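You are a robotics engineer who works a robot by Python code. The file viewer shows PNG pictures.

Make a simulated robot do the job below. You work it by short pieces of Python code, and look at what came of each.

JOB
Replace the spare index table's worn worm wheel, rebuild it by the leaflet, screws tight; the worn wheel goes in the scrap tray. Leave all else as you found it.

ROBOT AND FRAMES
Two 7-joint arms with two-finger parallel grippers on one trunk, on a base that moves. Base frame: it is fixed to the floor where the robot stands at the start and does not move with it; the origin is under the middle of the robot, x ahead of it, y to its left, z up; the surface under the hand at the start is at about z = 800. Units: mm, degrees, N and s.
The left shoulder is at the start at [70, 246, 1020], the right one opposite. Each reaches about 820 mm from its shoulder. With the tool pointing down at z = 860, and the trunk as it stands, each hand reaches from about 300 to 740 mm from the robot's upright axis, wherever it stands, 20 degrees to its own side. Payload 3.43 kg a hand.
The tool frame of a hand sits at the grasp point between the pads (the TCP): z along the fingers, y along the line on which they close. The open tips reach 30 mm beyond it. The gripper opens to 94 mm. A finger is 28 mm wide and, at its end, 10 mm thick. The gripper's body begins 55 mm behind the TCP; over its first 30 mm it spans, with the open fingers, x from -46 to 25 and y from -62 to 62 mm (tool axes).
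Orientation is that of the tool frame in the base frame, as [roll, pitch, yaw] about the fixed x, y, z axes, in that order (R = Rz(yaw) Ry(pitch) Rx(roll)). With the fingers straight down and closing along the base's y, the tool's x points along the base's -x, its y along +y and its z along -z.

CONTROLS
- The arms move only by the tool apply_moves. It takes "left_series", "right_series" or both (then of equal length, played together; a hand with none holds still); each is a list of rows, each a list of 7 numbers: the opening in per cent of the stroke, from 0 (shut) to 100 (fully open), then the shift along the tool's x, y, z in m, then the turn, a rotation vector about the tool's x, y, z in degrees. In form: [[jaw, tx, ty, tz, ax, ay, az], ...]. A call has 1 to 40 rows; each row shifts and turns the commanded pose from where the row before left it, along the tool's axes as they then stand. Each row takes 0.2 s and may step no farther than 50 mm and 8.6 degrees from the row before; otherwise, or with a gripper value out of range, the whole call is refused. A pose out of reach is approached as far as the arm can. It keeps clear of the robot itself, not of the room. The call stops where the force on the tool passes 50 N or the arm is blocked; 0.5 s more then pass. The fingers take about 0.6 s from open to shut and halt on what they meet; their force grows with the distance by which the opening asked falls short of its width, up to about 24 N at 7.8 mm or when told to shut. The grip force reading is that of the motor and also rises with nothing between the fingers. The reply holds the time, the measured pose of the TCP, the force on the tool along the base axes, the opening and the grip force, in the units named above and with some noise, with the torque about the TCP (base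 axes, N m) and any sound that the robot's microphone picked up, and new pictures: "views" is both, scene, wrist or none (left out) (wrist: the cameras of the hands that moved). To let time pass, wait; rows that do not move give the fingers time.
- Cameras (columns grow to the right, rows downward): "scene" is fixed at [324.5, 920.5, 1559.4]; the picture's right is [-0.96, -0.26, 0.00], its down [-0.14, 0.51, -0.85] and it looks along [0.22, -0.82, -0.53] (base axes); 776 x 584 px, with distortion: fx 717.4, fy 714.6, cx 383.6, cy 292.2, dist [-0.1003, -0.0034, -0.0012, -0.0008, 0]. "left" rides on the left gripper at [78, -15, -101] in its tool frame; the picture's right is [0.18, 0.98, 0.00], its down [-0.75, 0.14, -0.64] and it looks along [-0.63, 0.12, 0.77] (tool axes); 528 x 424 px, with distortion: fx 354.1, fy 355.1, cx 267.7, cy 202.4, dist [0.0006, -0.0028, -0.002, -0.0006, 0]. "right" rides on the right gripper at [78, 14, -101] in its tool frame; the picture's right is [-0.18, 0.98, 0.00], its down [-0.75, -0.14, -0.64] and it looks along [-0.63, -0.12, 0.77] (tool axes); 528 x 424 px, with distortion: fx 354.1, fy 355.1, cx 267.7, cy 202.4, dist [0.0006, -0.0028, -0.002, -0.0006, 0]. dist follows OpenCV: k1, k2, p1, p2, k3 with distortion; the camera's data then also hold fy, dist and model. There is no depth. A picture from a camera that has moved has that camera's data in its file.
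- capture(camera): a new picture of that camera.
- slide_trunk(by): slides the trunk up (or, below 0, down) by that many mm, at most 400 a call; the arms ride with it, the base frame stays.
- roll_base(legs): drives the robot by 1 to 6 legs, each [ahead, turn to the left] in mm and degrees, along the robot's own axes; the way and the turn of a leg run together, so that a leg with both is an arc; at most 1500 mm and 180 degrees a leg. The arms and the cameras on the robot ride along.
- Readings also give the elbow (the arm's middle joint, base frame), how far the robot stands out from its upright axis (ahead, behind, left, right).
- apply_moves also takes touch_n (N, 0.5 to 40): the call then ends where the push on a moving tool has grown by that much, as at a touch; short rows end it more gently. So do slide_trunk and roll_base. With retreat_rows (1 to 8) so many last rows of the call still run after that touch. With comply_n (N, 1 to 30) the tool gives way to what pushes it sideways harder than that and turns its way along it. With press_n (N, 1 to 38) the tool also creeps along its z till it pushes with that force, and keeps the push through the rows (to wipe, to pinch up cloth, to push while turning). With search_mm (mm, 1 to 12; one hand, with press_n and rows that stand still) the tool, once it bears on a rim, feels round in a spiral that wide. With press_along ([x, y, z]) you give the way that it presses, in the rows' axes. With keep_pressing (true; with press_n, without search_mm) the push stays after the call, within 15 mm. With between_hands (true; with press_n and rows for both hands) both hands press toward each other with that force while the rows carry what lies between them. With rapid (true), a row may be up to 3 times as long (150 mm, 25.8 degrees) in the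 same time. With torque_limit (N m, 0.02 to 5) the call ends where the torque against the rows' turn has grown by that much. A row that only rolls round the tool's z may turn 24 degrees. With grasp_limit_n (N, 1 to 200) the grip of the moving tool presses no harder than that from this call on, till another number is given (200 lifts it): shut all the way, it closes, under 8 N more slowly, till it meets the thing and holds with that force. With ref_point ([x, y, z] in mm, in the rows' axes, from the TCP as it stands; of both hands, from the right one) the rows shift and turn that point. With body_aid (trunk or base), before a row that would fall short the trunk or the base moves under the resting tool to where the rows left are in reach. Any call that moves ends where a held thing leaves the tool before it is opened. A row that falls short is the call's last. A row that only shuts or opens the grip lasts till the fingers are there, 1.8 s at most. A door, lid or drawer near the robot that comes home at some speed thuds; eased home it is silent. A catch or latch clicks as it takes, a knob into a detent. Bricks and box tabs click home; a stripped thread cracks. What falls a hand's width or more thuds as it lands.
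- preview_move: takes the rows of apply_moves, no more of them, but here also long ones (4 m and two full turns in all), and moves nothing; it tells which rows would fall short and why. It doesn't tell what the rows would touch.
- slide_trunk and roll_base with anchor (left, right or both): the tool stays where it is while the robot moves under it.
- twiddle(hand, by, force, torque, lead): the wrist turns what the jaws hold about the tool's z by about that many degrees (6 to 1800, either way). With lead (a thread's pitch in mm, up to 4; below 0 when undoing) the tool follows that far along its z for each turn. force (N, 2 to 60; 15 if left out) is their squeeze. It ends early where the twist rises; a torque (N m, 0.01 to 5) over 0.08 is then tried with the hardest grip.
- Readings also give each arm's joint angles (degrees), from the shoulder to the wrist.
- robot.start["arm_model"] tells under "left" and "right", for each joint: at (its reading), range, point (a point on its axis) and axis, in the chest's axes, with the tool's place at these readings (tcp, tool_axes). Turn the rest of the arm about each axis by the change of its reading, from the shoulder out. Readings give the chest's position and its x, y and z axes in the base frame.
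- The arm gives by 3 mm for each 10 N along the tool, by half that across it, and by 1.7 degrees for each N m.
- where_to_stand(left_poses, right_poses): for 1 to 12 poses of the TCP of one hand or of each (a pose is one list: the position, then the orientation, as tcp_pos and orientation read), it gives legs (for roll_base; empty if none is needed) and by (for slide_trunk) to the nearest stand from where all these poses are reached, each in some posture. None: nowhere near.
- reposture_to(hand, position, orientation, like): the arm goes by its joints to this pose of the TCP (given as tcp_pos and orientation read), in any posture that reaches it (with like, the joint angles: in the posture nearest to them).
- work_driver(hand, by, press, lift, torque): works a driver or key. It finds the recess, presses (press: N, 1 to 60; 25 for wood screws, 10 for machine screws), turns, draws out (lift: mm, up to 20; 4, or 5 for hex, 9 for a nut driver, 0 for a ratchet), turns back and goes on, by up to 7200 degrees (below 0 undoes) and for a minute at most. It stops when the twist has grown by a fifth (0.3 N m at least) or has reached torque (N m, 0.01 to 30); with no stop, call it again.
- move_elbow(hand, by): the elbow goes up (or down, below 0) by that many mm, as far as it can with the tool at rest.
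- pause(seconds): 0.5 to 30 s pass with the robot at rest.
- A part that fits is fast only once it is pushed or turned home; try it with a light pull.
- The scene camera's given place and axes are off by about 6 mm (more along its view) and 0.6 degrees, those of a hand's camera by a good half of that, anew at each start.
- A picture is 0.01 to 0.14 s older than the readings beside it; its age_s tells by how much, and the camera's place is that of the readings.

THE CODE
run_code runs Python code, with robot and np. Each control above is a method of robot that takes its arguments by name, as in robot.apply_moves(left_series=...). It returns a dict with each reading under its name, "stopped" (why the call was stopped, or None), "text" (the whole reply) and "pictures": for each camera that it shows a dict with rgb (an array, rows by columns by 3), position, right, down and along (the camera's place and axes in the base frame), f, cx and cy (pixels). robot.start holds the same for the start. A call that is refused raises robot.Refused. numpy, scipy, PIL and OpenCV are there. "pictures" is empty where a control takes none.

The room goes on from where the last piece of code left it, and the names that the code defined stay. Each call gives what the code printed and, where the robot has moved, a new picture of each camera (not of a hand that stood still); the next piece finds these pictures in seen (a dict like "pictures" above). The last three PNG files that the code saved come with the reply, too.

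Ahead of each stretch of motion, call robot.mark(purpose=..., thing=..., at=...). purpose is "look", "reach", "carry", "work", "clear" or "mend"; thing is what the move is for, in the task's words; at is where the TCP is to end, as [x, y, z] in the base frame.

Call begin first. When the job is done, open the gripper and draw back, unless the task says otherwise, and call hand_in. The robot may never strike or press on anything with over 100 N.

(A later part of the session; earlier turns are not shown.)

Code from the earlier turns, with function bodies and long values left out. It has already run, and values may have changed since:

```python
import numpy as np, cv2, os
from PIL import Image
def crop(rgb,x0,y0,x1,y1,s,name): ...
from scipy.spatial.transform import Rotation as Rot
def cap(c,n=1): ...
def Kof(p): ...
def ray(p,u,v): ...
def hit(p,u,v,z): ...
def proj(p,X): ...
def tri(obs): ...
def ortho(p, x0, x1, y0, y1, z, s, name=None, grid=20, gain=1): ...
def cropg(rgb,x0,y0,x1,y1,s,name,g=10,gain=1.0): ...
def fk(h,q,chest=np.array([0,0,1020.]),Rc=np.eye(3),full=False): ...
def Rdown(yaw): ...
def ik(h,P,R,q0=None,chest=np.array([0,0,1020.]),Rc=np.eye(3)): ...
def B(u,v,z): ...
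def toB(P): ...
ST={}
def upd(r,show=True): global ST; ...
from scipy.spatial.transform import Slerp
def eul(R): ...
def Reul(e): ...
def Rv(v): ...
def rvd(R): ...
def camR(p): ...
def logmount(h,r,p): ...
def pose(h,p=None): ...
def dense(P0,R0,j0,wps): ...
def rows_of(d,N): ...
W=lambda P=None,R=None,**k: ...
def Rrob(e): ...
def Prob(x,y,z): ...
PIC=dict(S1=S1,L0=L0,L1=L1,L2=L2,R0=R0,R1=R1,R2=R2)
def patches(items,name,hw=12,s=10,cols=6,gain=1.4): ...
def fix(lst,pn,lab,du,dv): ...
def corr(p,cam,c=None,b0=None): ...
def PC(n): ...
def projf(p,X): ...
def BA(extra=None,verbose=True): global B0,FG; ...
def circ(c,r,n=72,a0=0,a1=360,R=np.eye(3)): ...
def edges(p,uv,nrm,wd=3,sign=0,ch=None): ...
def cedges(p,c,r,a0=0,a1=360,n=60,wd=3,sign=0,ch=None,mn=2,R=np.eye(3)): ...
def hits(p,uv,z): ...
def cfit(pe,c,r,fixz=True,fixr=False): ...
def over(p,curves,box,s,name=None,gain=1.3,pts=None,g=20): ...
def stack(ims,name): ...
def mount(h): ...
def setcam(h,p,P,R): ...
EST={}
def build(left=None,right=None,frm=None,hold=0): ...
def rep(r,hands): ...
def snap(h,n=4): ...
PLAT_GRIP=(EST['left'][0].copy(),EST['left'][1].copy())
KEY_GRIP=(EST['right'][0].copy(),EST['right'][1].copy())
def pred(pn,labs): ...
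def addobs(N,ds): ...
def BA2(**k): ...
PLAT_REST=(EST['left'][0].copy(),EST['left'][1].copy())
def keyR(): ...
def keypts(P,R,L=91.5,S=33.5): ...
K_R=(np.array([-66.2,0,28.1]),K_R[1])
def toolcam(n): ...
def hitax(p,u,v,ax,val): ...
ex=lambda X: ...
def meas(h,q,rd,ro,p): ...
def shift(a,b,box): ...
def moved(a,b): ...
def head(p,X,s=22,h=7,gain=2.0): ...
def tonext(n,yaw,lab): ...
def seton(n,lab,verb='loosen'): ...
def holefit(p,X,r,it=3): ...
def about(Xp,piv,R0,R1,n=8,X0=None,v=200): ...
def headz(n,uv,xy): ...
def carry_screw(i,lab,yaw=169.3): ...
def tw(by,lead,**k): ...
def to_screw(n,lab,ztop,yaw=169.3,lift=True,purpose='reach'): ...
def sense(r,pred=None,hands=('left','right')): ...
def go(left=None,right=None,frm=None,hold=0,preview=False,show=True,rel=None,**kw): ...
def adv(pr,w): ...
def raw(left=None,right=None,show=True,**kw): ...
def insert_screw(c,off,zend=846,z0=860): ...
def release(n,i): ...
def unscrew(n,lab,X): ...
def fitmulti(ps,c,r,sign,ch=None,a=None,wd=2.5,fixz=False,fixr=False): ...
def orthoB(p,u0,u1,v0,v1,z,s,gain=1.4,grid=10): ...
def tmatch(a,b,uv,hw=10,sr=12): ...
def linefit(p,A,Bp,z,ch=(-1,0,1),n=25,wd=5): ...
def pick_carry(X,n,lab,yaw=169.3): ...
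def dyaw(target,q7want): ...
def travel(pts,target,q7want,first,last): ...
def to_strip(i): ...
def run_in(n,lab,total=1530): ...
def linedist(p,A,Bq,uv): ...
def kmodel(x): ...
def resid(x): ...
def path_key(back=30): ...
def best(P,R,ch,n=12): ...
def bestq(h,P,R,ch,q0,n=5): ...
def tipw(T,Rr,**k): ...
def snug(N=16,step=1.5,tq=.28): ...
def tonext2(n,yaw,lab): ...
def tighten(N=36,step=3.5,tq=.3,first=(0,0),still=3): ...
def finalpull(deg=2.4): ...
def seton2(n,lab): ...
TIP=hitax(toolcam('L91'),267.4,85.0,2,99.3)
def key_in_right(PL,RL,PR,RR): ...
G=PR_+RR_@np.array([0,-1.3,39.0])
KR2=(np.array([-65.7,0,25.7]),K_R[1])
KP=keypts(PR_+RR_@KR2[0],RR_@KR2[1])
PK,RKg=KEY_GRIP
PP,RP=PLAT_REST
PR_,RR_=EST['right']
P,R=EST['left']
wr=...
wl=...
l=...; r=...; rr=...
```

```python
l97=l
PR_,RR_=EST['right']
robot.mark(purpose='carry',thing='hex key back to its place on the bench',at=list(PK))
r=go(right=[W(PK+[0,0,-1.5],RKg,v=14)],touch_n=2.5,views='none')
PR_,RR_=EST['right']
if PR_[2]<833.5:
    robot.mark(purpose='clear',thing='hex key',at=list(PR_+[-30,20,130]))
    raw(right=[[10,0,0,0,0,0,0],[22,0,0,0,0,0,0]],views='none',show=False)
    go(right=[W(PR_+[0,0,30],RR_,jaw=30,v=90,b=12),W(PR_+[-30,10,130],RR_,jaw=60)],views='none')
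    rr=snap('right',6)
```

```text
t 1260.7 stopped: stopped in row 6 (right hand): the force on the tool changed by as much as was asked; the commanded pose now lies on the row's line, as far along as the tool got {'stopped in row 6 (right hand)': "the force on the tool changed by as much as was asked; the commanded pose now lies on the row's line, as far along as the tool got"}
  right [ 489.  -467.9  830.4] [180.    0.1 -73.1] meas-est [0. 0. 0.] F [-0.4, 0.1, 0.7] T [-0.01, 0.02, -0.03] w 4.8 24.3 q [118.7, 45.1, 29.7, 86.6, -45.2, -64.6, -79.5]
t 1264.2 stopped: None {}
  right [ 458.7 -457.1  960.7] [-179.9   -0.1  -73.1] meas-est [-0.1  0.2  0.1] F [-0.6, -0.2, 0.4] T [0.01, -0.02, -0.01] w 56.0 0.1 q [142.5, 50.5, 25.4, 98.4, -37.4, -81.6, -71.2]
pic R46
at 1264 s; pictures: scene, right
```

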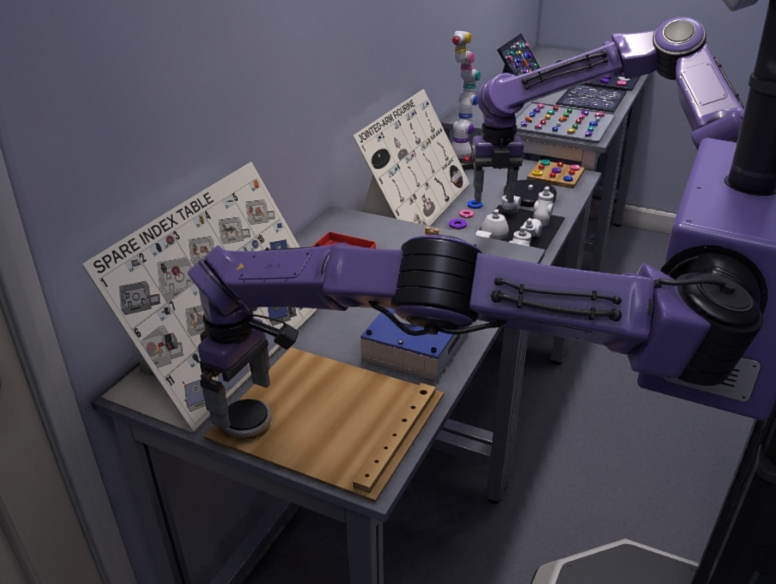

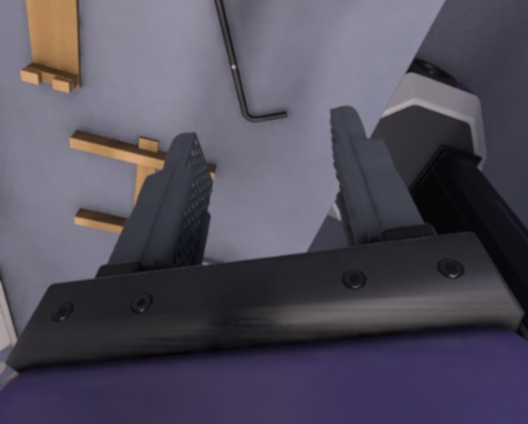

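```python
c,r_,sd=fitmulti([l97],[744,178.5,825.7],33.5,1,fixz=True,wd=5);print(c,r_,sd)
c,r_,sd=fitmulti([l97],c,r_,1,fixz=True,wd=2);print(c,r_,sd)
ims=[over(l97,[circ(c,r_,60)],(150,0,400,250),2,None,gain=1.6,g=50)]
for n in('L3','L4','L5'):
    p=PC(n);print(n,PIC[n]['tool'][0],eul(PIC[n]['tool'][1]));ims.append(cropg(p['rgb'],130,0,410,280,2,None,50,1.6))
stack(ims,'a.png')
```

```text
[744.4 178.5 825.7] 34.96196161908233 0.6643166324821664
[744.3 178.5 825.7] 35.015623326001425 0.46859881210130117
L3 [554.8 -96.7 889.7] [-180.     0.   169.6]
L4 [554.7 -96.6 889.6] [180.    0.  169.6]
L5 [554.7 -96.7 914.8] [-180.     0.   169.6]
at 1264 s; pictures: none, as the robot has not moved
```

View /tmp/a.png

```text
The path /tmp/a.png does not exist. Please provide a valid path.
```

```python
ims=[over(l97,[circ(c,r_,60)],(150,0,400,250),2,None,gain=1.6,g=50)]
for n in('L4','L5'):
    p=PC(n);ims.append(cropg(p['rgb'],130,0,410,280,2,None,50,1.6))
stack(ims,'c.png')
```

```text
at 1264 s; pictures: c.png
```

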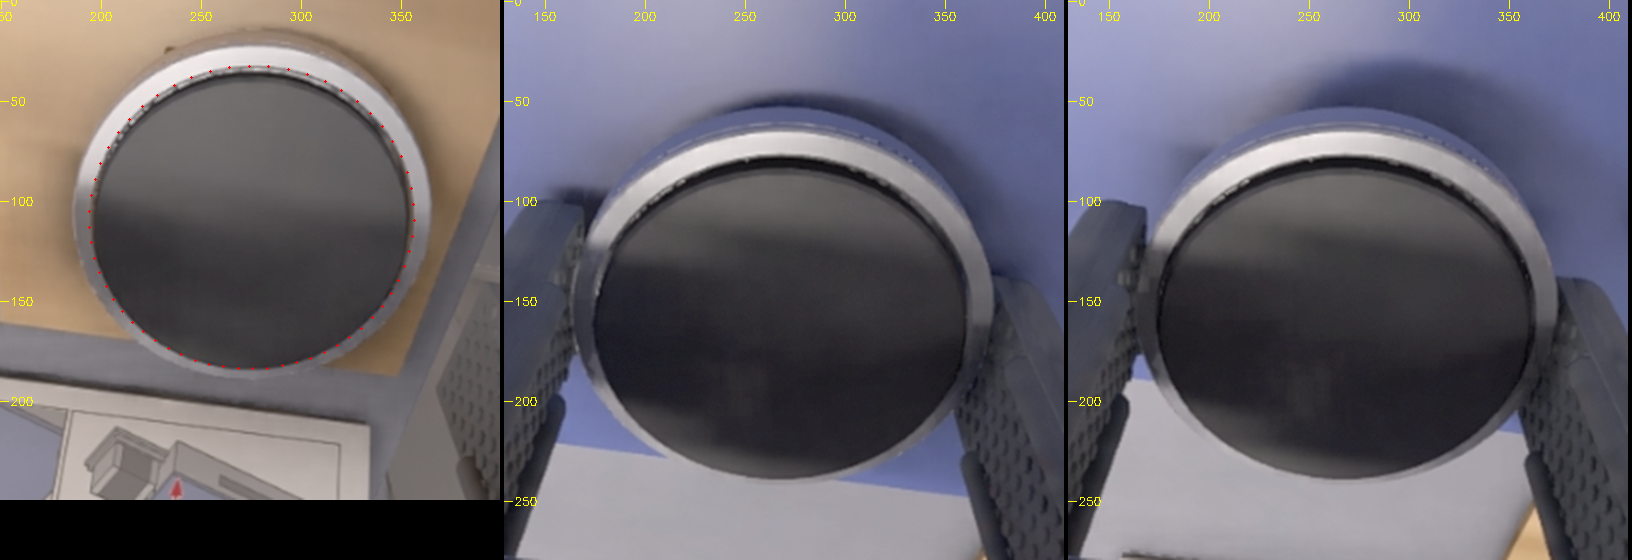

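```python
G=np.array([744.4,178.6,841.3]);RP=Rdown(169.0)
robot.mark(purpose='reach',thing='platter with its pad',at=list(G))
go(left=[W(G+[0,0,20],RP,v=60,b=5),W(G,RP,v=50)],views='none')
r=raw(left=[[0,0,0,0,0,0,0]]*2,views='none',grasp_limit_n=200)
l=snap('left',8);P,R=EST['left']
stack([cropg(l['rgb'],130,0,410,280,2,None,50,1.6),cropg(PC('L4')['rgb'],130,0,410,280,2,None,50,1.6)],'a.png')
def padin(n):
    p=PC(n);P,R=PIC[n]['tool'];c,r_,sd=fitmulti([p],P+[0,0,-15.6],35,1,fixz=True,wd=4);c,r_,sd=fitmulti([p],c,r_,1,fixz=True,wd=2);return np.round(R.T@(c-P),2).tolist(),round(r_,2),round(sd,2)
print(padin('L4'),padin('L5'),padin('L98'))
```

```text
t 1265.4 stopped: None {}
  left [744.6 178.7 841.7] [-179.8    0.   168.9] meas-est [0.2 0.1 0.4] F [0.4, -0.2, -0.2] T [0.0, 0.01, 0.0] w 92.4 0.1 q [100.3, 24.1, 39.1, 45.2, -24.7, -78.9, 30.7]
t 1266.2 stopped: None {}
  left [744.5 178.7 842. ] [-179.9   -0.1  168.9] meas-est [-0.1  0.   0.3] F [-0.9, -0.1, 0.5] T [-0.01, -0.08, 0.04] w 76.6 24.1 q [100.2, 23.8, 39.0, 44.9, -24.7, -79.2, 30.9]
pic L98
([-0.0, 0.02, 15.6], np.float64(35.3), np.float64(0.78)) ([-0.01, 0.04, 15.6], np.float64(35.26), np.float64(0.78)) ([-0.14, 0.05, 15.6], np.float64(35.3), np.float64(0.78))
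at 1266 s; pictures: scene, left, a.png
```

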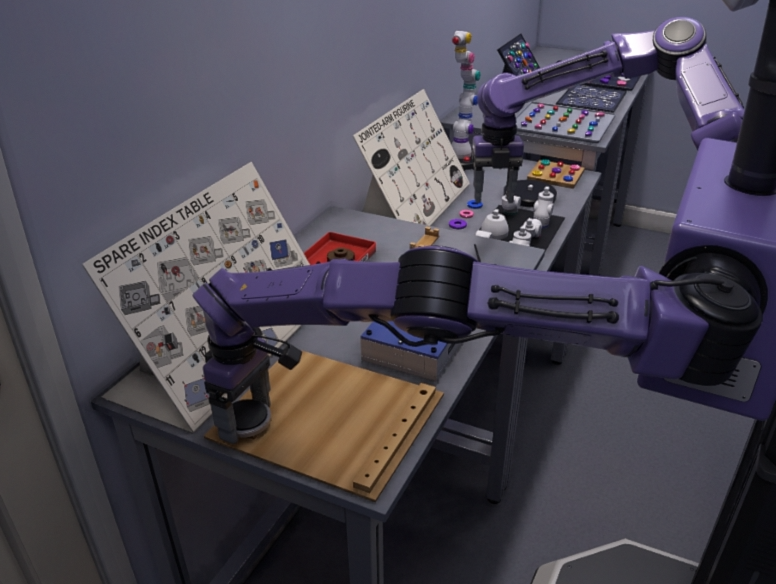

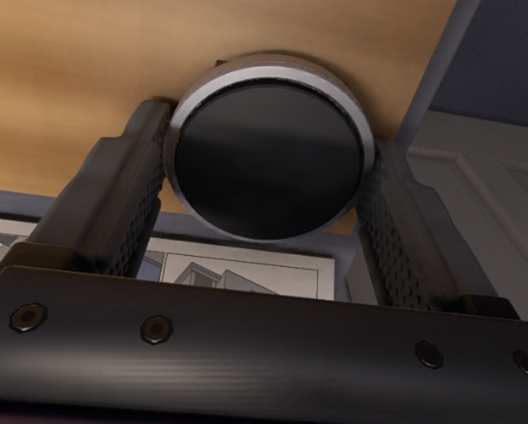

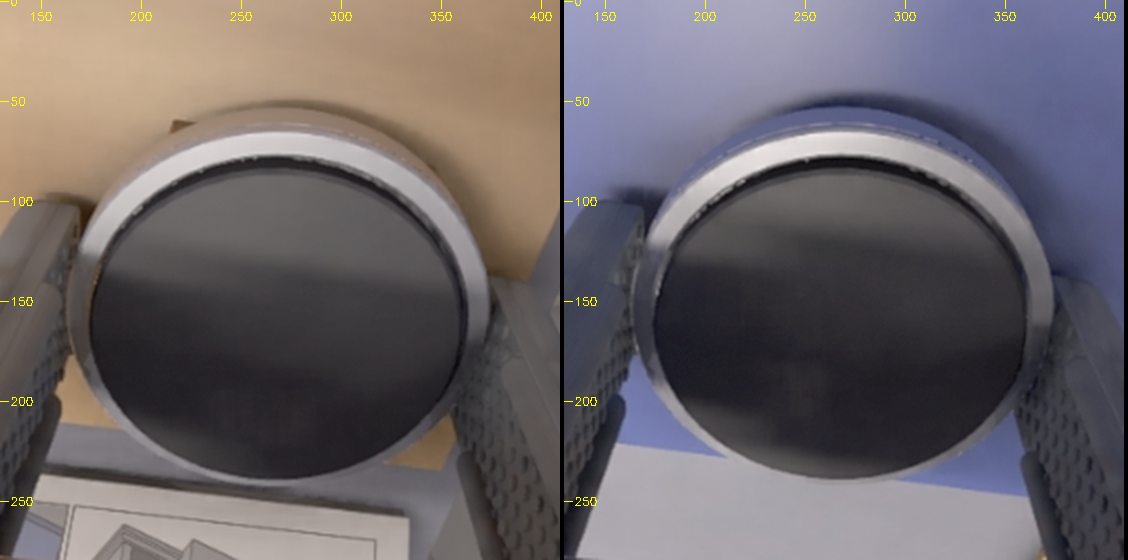

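```python
P,R=EST['left'];RG=Rdown(169.6)
robot.mark(purpose='carry',thing='platter with its pad onto the output shaft',at=list(PLAT_GRIP[0]))
ws=[W(P+[0,0,25],R,v=70,b=12),W(P+[-20,-20,90],b=35),W([625,-50,940],RG,b=40),W([592,-104,928],RG,v=130)]
r=go(left=ws,views='none');l=snap('left',10)
SH=np.array([553.6,-97.4,870.3]);uv=projf(l,SH)[0];print(uv)
over(l,[circ(SH,6,24),circ(np.r_[SH[:2],860],25,40)],(uv[0]-70,0,uv[0]+70,100),7,'a.png',gain=1.5,g=10)
Image.fromarray(cropg(PC('L5')['rgb'],0,0,528,300,2,None,50,1.5)).save('b.png')
```

```text
t 1269.5 stopped: None {}
  left [ 593.7 -105.3  927.6] [-179.7    0.2  168.9] meas-est [ 0.1 -0.1 -0.1] F [0.5, 0.1, -1.4] T [0.0, -0.01, -0.01] w 76.6 23.9 q [119.0, -0.5, 42.7, 69.2, -19.6, -75.6, 67.0]
pic L99
[287.7  24.3]
at 1269 s; pictures: scene, left, a.png, b.png
```

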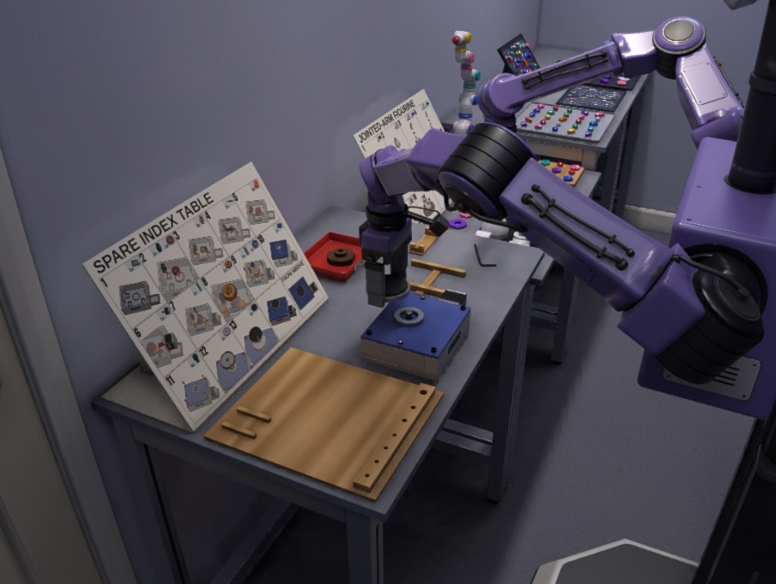

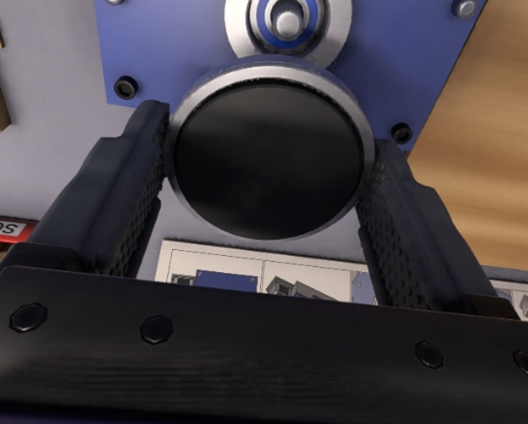

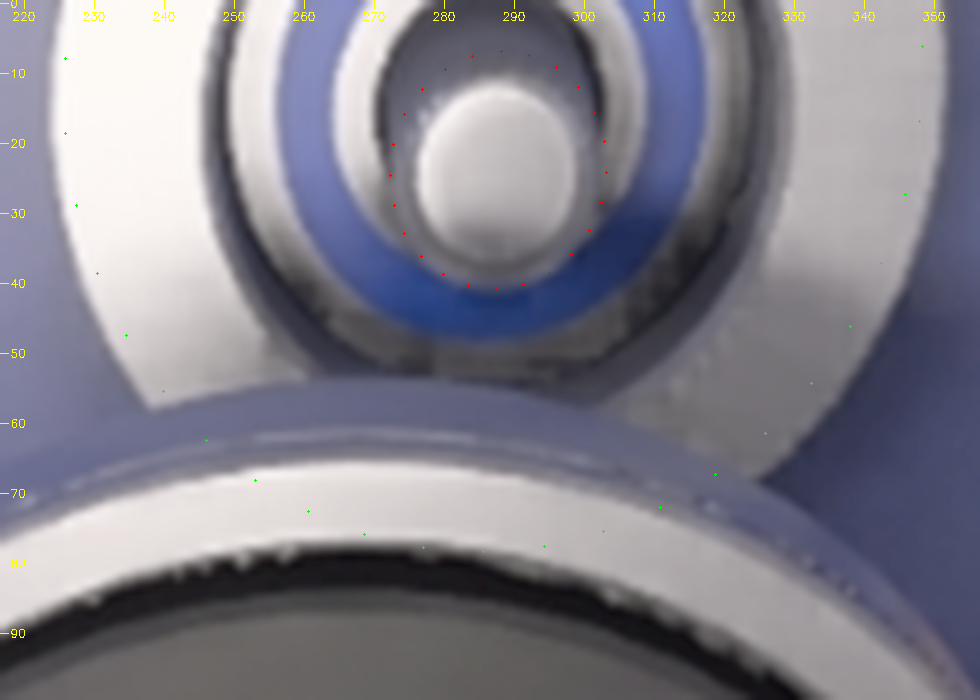

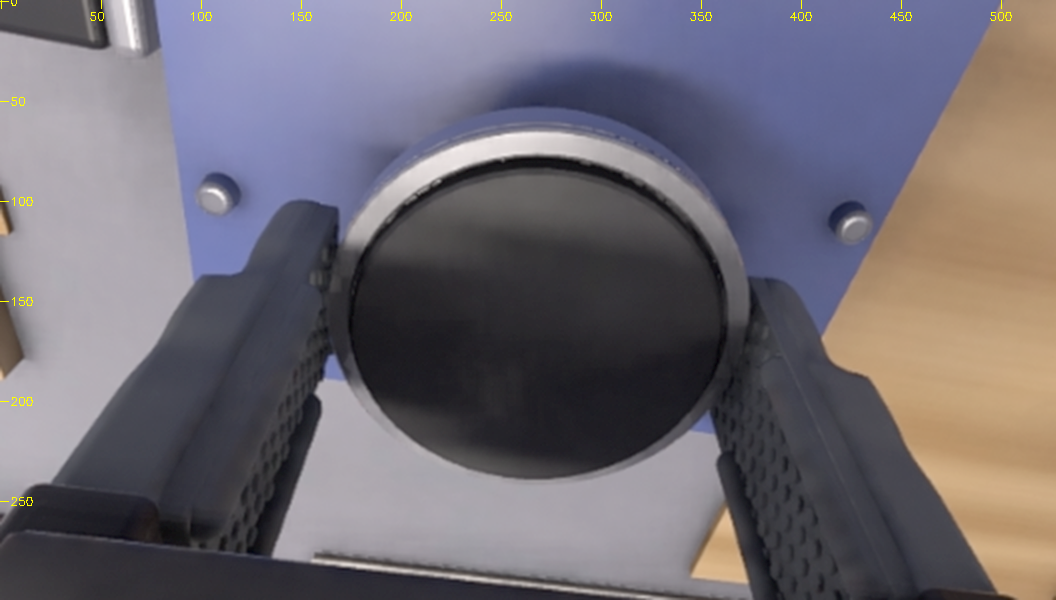

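```python
X=hit(l,287.4,24.7,870.3);print(X)
G=np.array([553.9,-97.1,914.8])
r=go(left=[W(G+[3,0,7],RG,v=90,b=6),W(G,RG,v=50)],views='none',rel=True);l=snap('left',10)
p5=PC('L5')
def ctr(p,u,v,w=16):
    return cropg(p['rgb'],u-w,v-w,u+w,v+w,10,None,10,1.4)
stack([ctr(p5,108,97),ctr(l,108,97),ctr(p5,425,111),ctr(l,425,111)],'a.png')
import cv2
for u,v in((108,97),(425,111)):
    A=cv2.cvtColor(p5['rgb'],cv2.COLOR_RGB2GRAY).astype(np.float32);Bq=cv2.cvtColor(l['rgb'],cv2.COLOR_RGB2GRAY).astype(np.float32)
    t=cv2.resize(A[v-13:v+14,u-13:u+14],None,fx=5,fy=5,interpolation=cv2.INTER_CUBIC);sI=cv2.resize(Bq[v-21:v+22,u-21:u+22],None,fx=5,fy=5,interpolation=cv2.INTER_CUBIC)
    m=cv2.matchTemplate(sI,t,cv2.TM_CCOEFF_NORMED);_,mx,_,lc=cv2.minMaxLoc(m);du,dv=lc[0]/5-8,lc[1]/5-8
    print((du,dv),round(mx,2),np.round(hit(l,u+du,v+dv,857)-hit(p5,u,v,857),2).tolist())
```

```text
[553.7 -97.5 870.3]
t 1270.8 stopped: None {}
  left [553.3 -96.9 914.4] [179.9  -0.1 169.5] meas-est [-0.3  0.1 -0.2] F [-0.4, 0.9, -1.2] T [-0.02, -0.01, 0.01] w 76.6 24.1 q [123.0, 1.6, 42.5, 81.4, -23.5, -69.2, 71.5]
pic L100
(2.0, 4.6) 0.99 [0.3, 0.5, 0.0]
(1.0, 2.4000000000000004) 0.98 [-0.37, 0.65, 0.0]
at 1271 s; pictures: scene, left, a.png
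```

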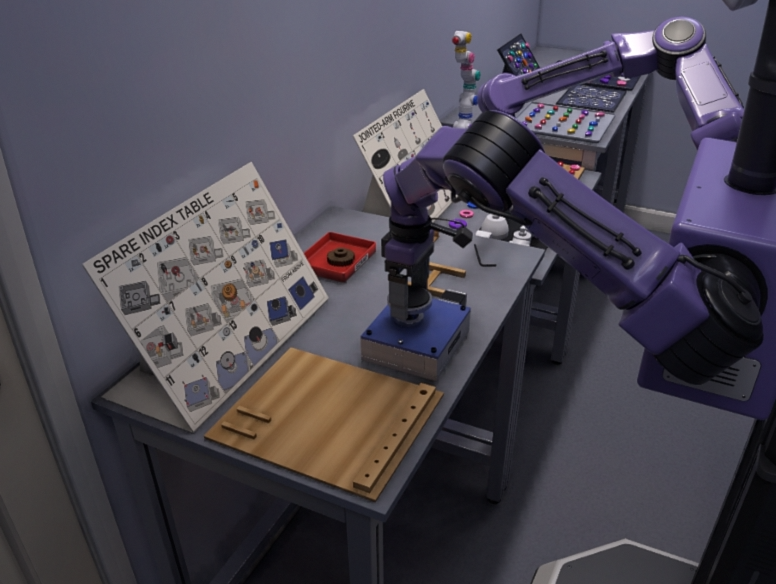

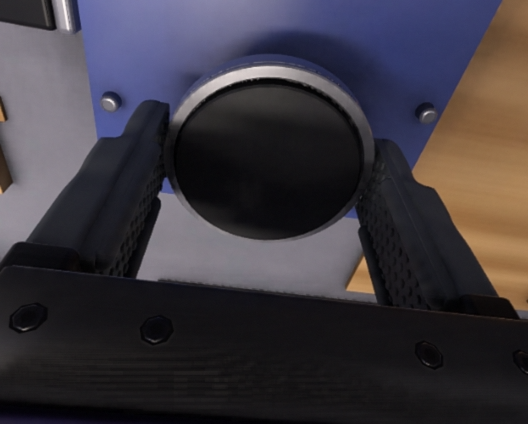

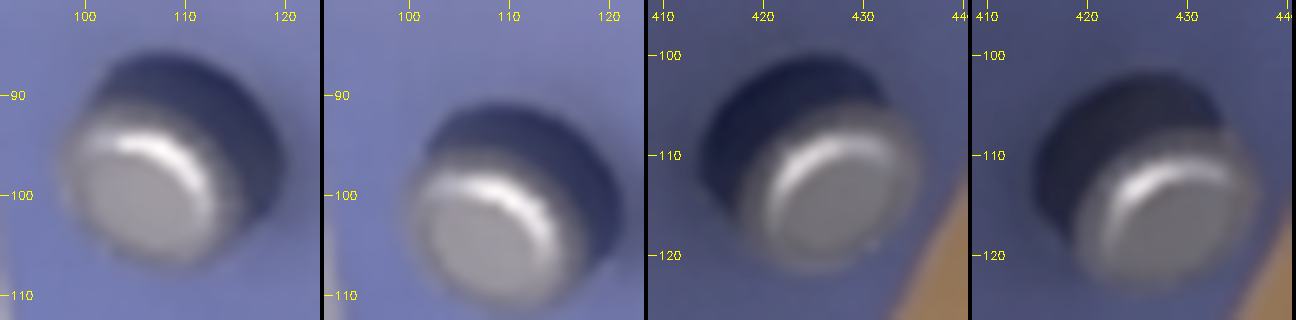

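```python
G=np.array([553.8,-97.0,0])
r=go(left=[W(G+[0,0,910],RG,v=25,b=1),W(G+[0,0,886],RG,v=16)],touch_n=5,views='none')
l=snap('left',8)
stack([cropg(l['rgb'],0,0,528,280,1,None,50,1.5),cropg(PC('L4')['rgb'],0,0,528,280,1,None,50,1.5)],'a.png')
```

```text
t 1273.5 stopped: stopped in row 9 (left hand): the force on the tool changed by as much as was asked; the commanded pose now lies on the row's line, as far along as the tool got {'stopped in row 9 (left hand)': "the force on the tool changed by as much as was asked; the commanded pose now lies on the row's line, as far along as the tool got"}
  left [554.4 -97.3 890.1] [179.9  -0.1 169.4] meas-est [0. 0. 0.] F [-1.1, 0.5, 1.3] T [-0.03, 0.0, 0.01] w 76.6 24.1 q [120.6, 0.4, 41.0, 80.6, -25.0, -66.1, 70.5]
pic L101
at 1273 s; pictures: scene, left, a.png
```

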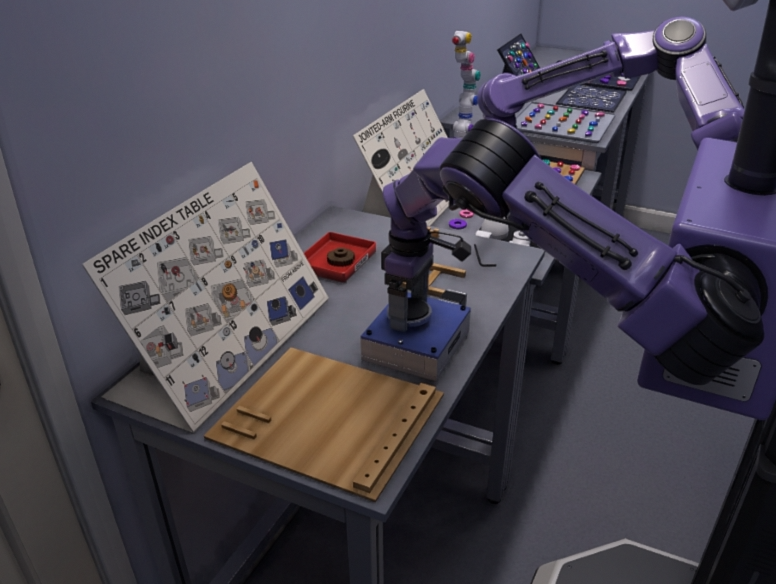

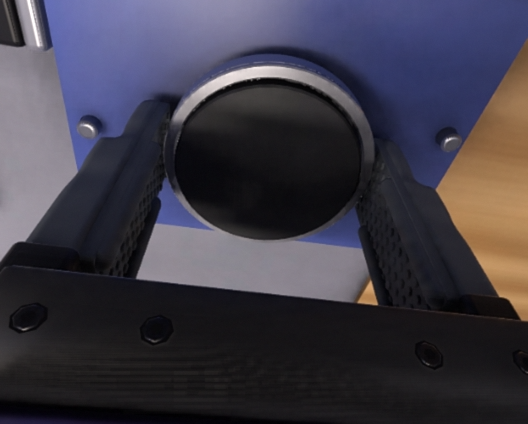

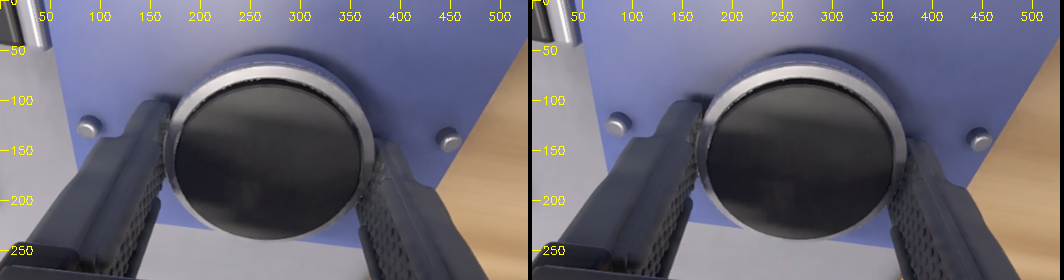

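```python
def pinshift(pa,pb,uvs):
    out=[]
    A=cv2.cvtColor(pa['rgb'],cv2.COLOR_RGB2GRAY).astype(np.float32);Bq=cv2.cvtColor(pb['rgb'],cv2.COLOR_RGB2GRAY).astype(np.float32)
    for u,v in uvs:
        t=cv2.resize(A[v-12:v+13,u-12:u+13],None,fx=10,fy=10,interpolation=cv2.INTER_CUBIC);sI=cv2.resize(Bq[v-20:v+21,u-20:u+21],None,fx=10,fy=10,interpolation=cv2.INTER_CUBIC)
        m=cv2.matchTemplate(sI,t,cv2.TM_CCOEFF_NORMED);_,mx,_,lc=cv2.minMaxLoc(m);out.append((round(lc[0]/10-8,1),round(lc[1]/10-8,1),round(mx,2)))
    return out
print(pinshift(PC('L4'),l,[(87,125),(449,140)]))
robot.mark(purpose='work',thing='platter: press it home on the shaft',at=list(PLAT_GRIP[0]))
r=raw(left=[[0,0,0,0,0,0,0]]*6,press_n=12,views='none');print([(k,r[k]) for k in r if 'sound' in k or 'hear' in k])
l=snap('left',8);print(pinshift(PC('L4'),l,[(87,125),(449,140)]),padin('L102'))
```

```text
[(3.2, 2.7, 0.99), (1.6, 0.5, 0.99)]
t 1274.8 stopped: None {}
  left [554.1 -97.5 888.9] [180.    0.  169.4] meas-est [0. 0. 0.] F [-0.2, 2.0, 10.1] T [-0.01, 0.1, 0.01] w 76.6 23.9 q [120.4, 0.3, 40.9, 80.5, -25.1, -65.9, 70.4]
[]
pic L102
[(3.6, 2.5, 0.99), (2.3, 0.9, 0.99)] ([-0.18, -0.08, 15.6], np.float64(35.37), np.float64(0.74))
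at 1275 s; pictures: scene
```

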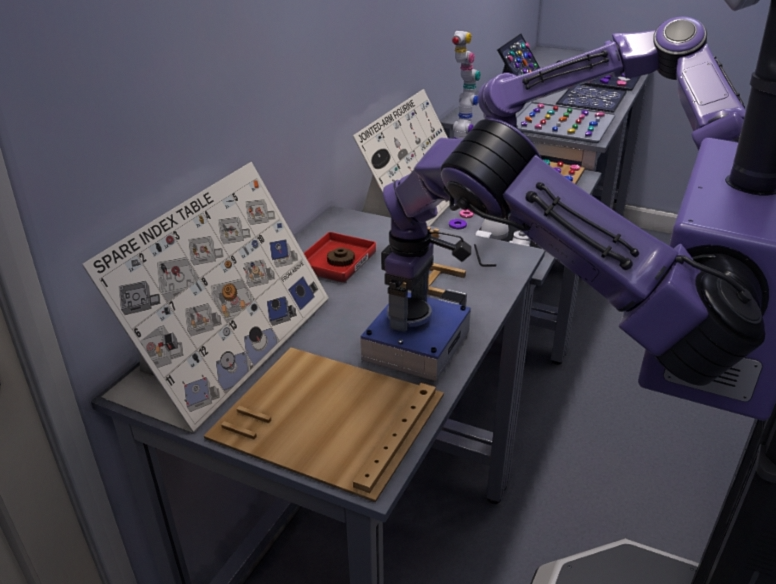

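```python
P,R=EST['left']
END=np.array([480,40,1010.])
robot.mark(purpose='clear',thing='platter',at=list(END))
raw(left=[[88,0,0,-.002,0,0,0],[98,0,0,0,0,0,0]],views='none',show=False)
P,R=EST['left']
go(left=[W(P+[0,0,45],RG,v=90,b=20,jaw=100),W([540,-60,985],RG,b=35),W(END,Rdown(169))],views='none')
l=snap('left',8);s=snap('scene',12);rr=snap('right',6)
stack([cropg(PC('S1')['rgb'],290,190,560,400,3,None,50,1.5),cropg(s['rgb'],290,190,560,400,3,None,50,1.5)],'a.png')
Image.fromarray(cropg(PC('S1')['rgb'],0,0,776,584,1,None,100,1.3)).save('b.png')
```

```text
t 1278.0 stopped: None {}
  left [ 479.1   39.5 1006. ] [-180.    -0.2  169.5] meas-est [0. 0. 0.] F [0.0, -0.3, 0.4] T [-0.02, 0.01, -0.04] w 92.0 0.0 q [150.4, 26.2, 37.1, 116.2, -23.9, -71.4, 72.5]
pic L103
pic S28
pic R47
at 1278 s; pictures: scene, left, a.png, b.png
```

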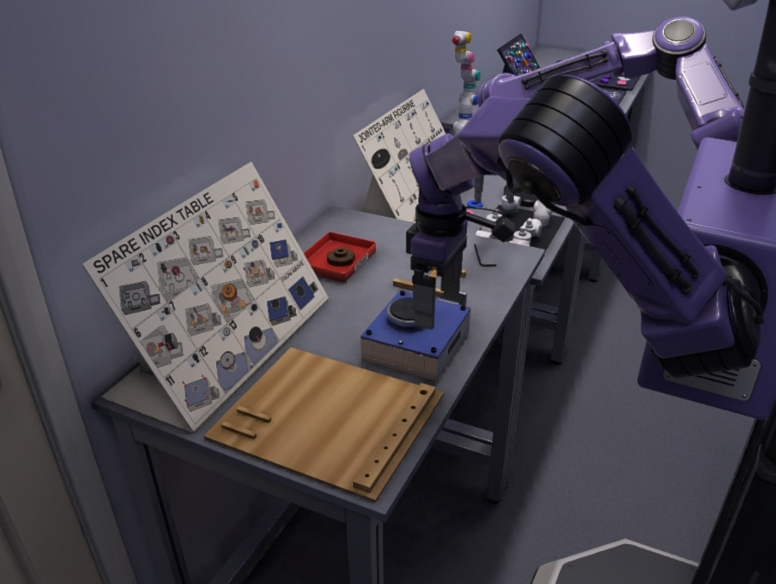

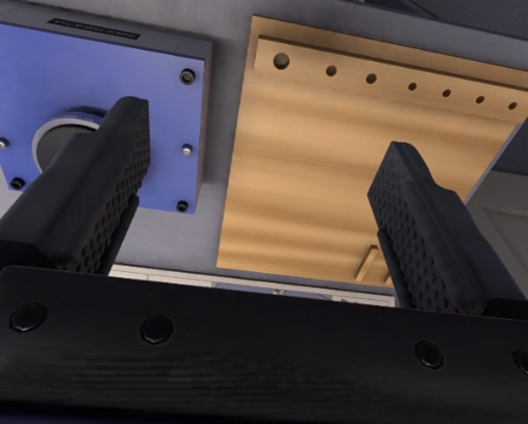

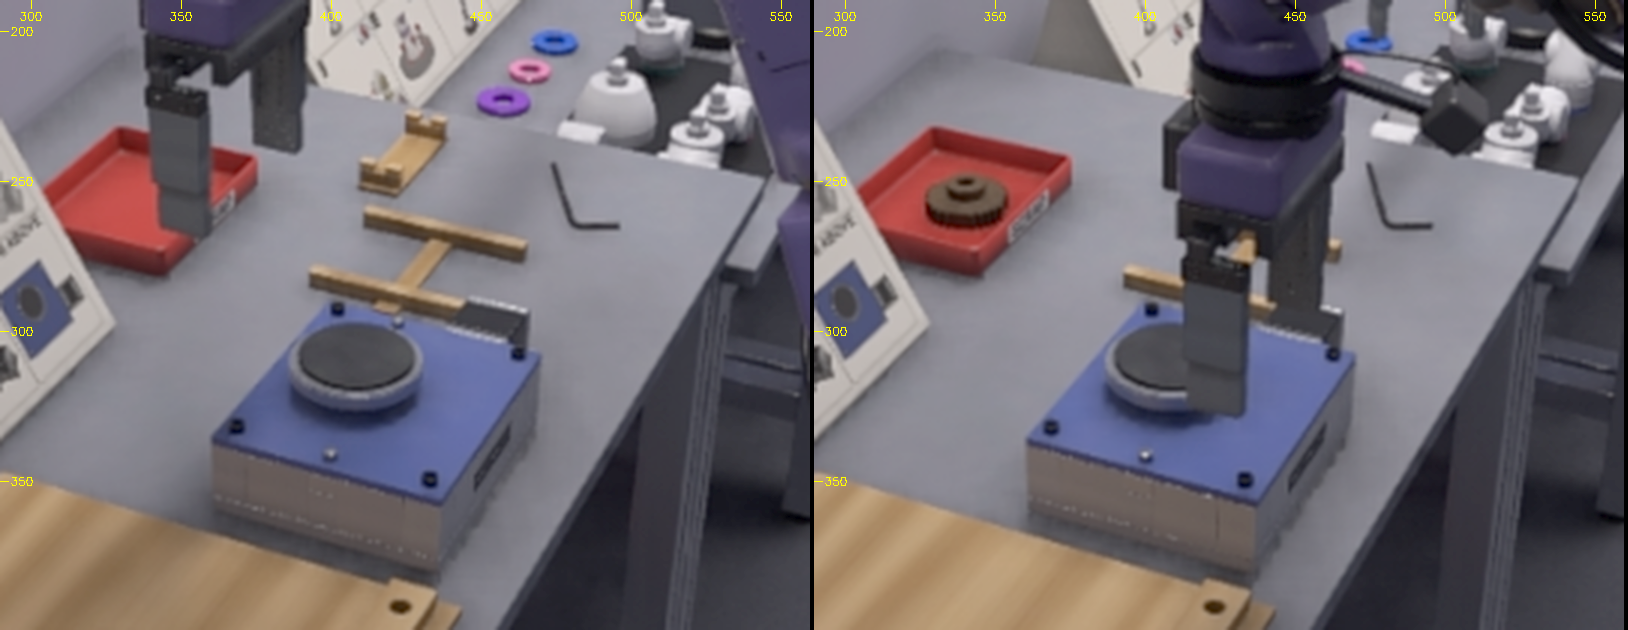

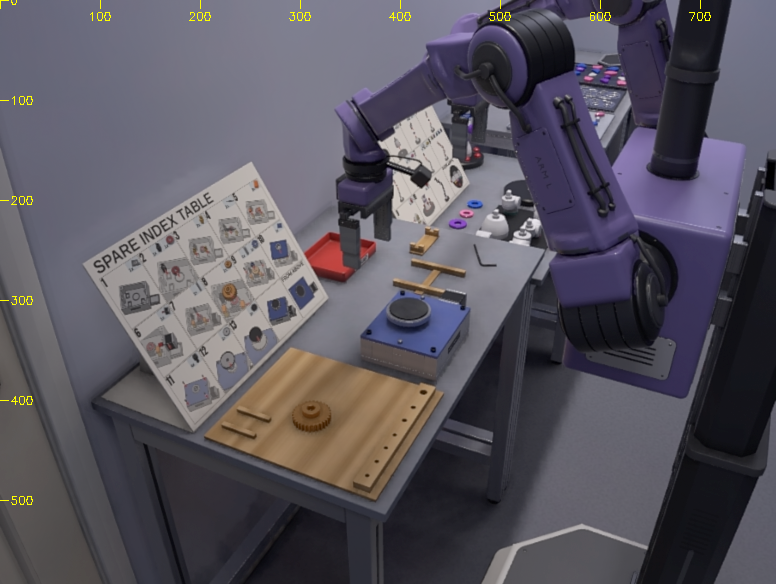

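```python
s1=PC('S1')
stack([cropg(s1['rgb'],355,285,475,365,7,None,10,1.6),cropg(s['rgb'],355,285,475,365,7,None,10,1.6)],'c.png')
def sh2(pa,pb,u,v,w):
    A=cv2.cvtColor(pa['rgb'],cv2.COLOR_RGB2GRAY).astype(np.float32);Bq=cv2.cvtColor(pb['rgb'],cv2.COLOR_RGB2GRAY).astype(np.float32)
    t=cv2.resize(A[v-w:v+w+1,u-w:u+w+1],None,fx=10,fy=10,interpolation=cv2.INTER_CUBIC);sI=cv2.resize(Bq[v-w-3:v+w+4,u-w-3:u+w+4],None,fx=10,fy=10,interpolation=cv2.INTER_CUBIC)
    m=cv2.matchTemplate(sI,t,cv2.TM_CCOEFF_NORMED);_,mx,_,lc=cv2.minMaxLoc(m);return round(lc[0]/10-3,1),round(lc[1]/10-3,1),round(mx,2)
for nm,u,v,w in[('FR',402,293,4),('FL',369,332,4),('NL',433,349,4),('NR',462,307,4),('pin',400,341,4),('cover corner',362,335,4),('platter',396,310,11),('key',484,262,9),('tray',345,275,6),('board',423,392,8)]:
    print(nm,sh2(s1,s,u,v,w))
print(ST['left_grip_width'],ST['right_grip_width'])
```

```text
FR (0.1, 0.2, 0.99)
FL (0.3, 0.4, 0.97)
NL (0.4, 0.2, 0.99)
NR (0.1, 0.2, 0.99)
pin (0.2, 0.4, 0.95)
cover corner (0.2, 0.8, 0.94)
platter (0.6, 0.1, 0.99)
key (0.1, 0.1, 0.99)
tray (-0.1, 0.2, 0.96)
board (0.0, 0.0, 0.95)
92.0 56.0
at 1278 s; pictures: c.png
```

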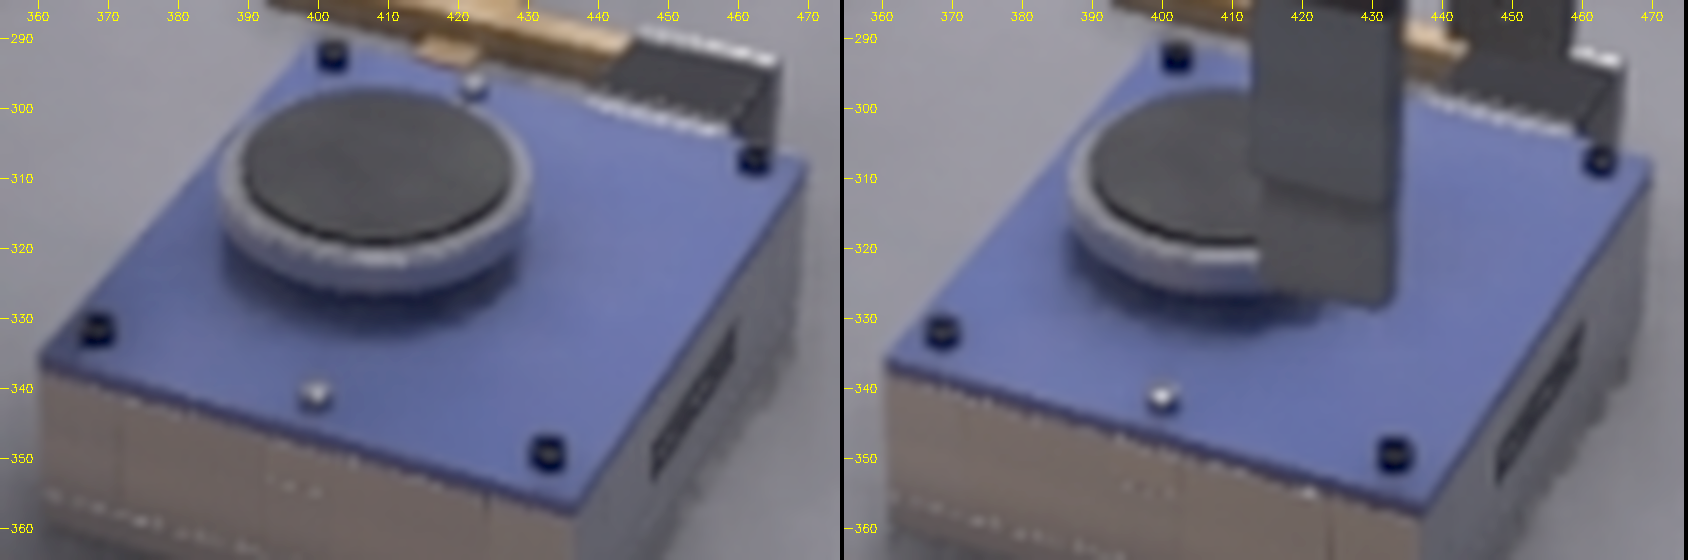

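Request:
hand_in()

```text
Handed in.
```

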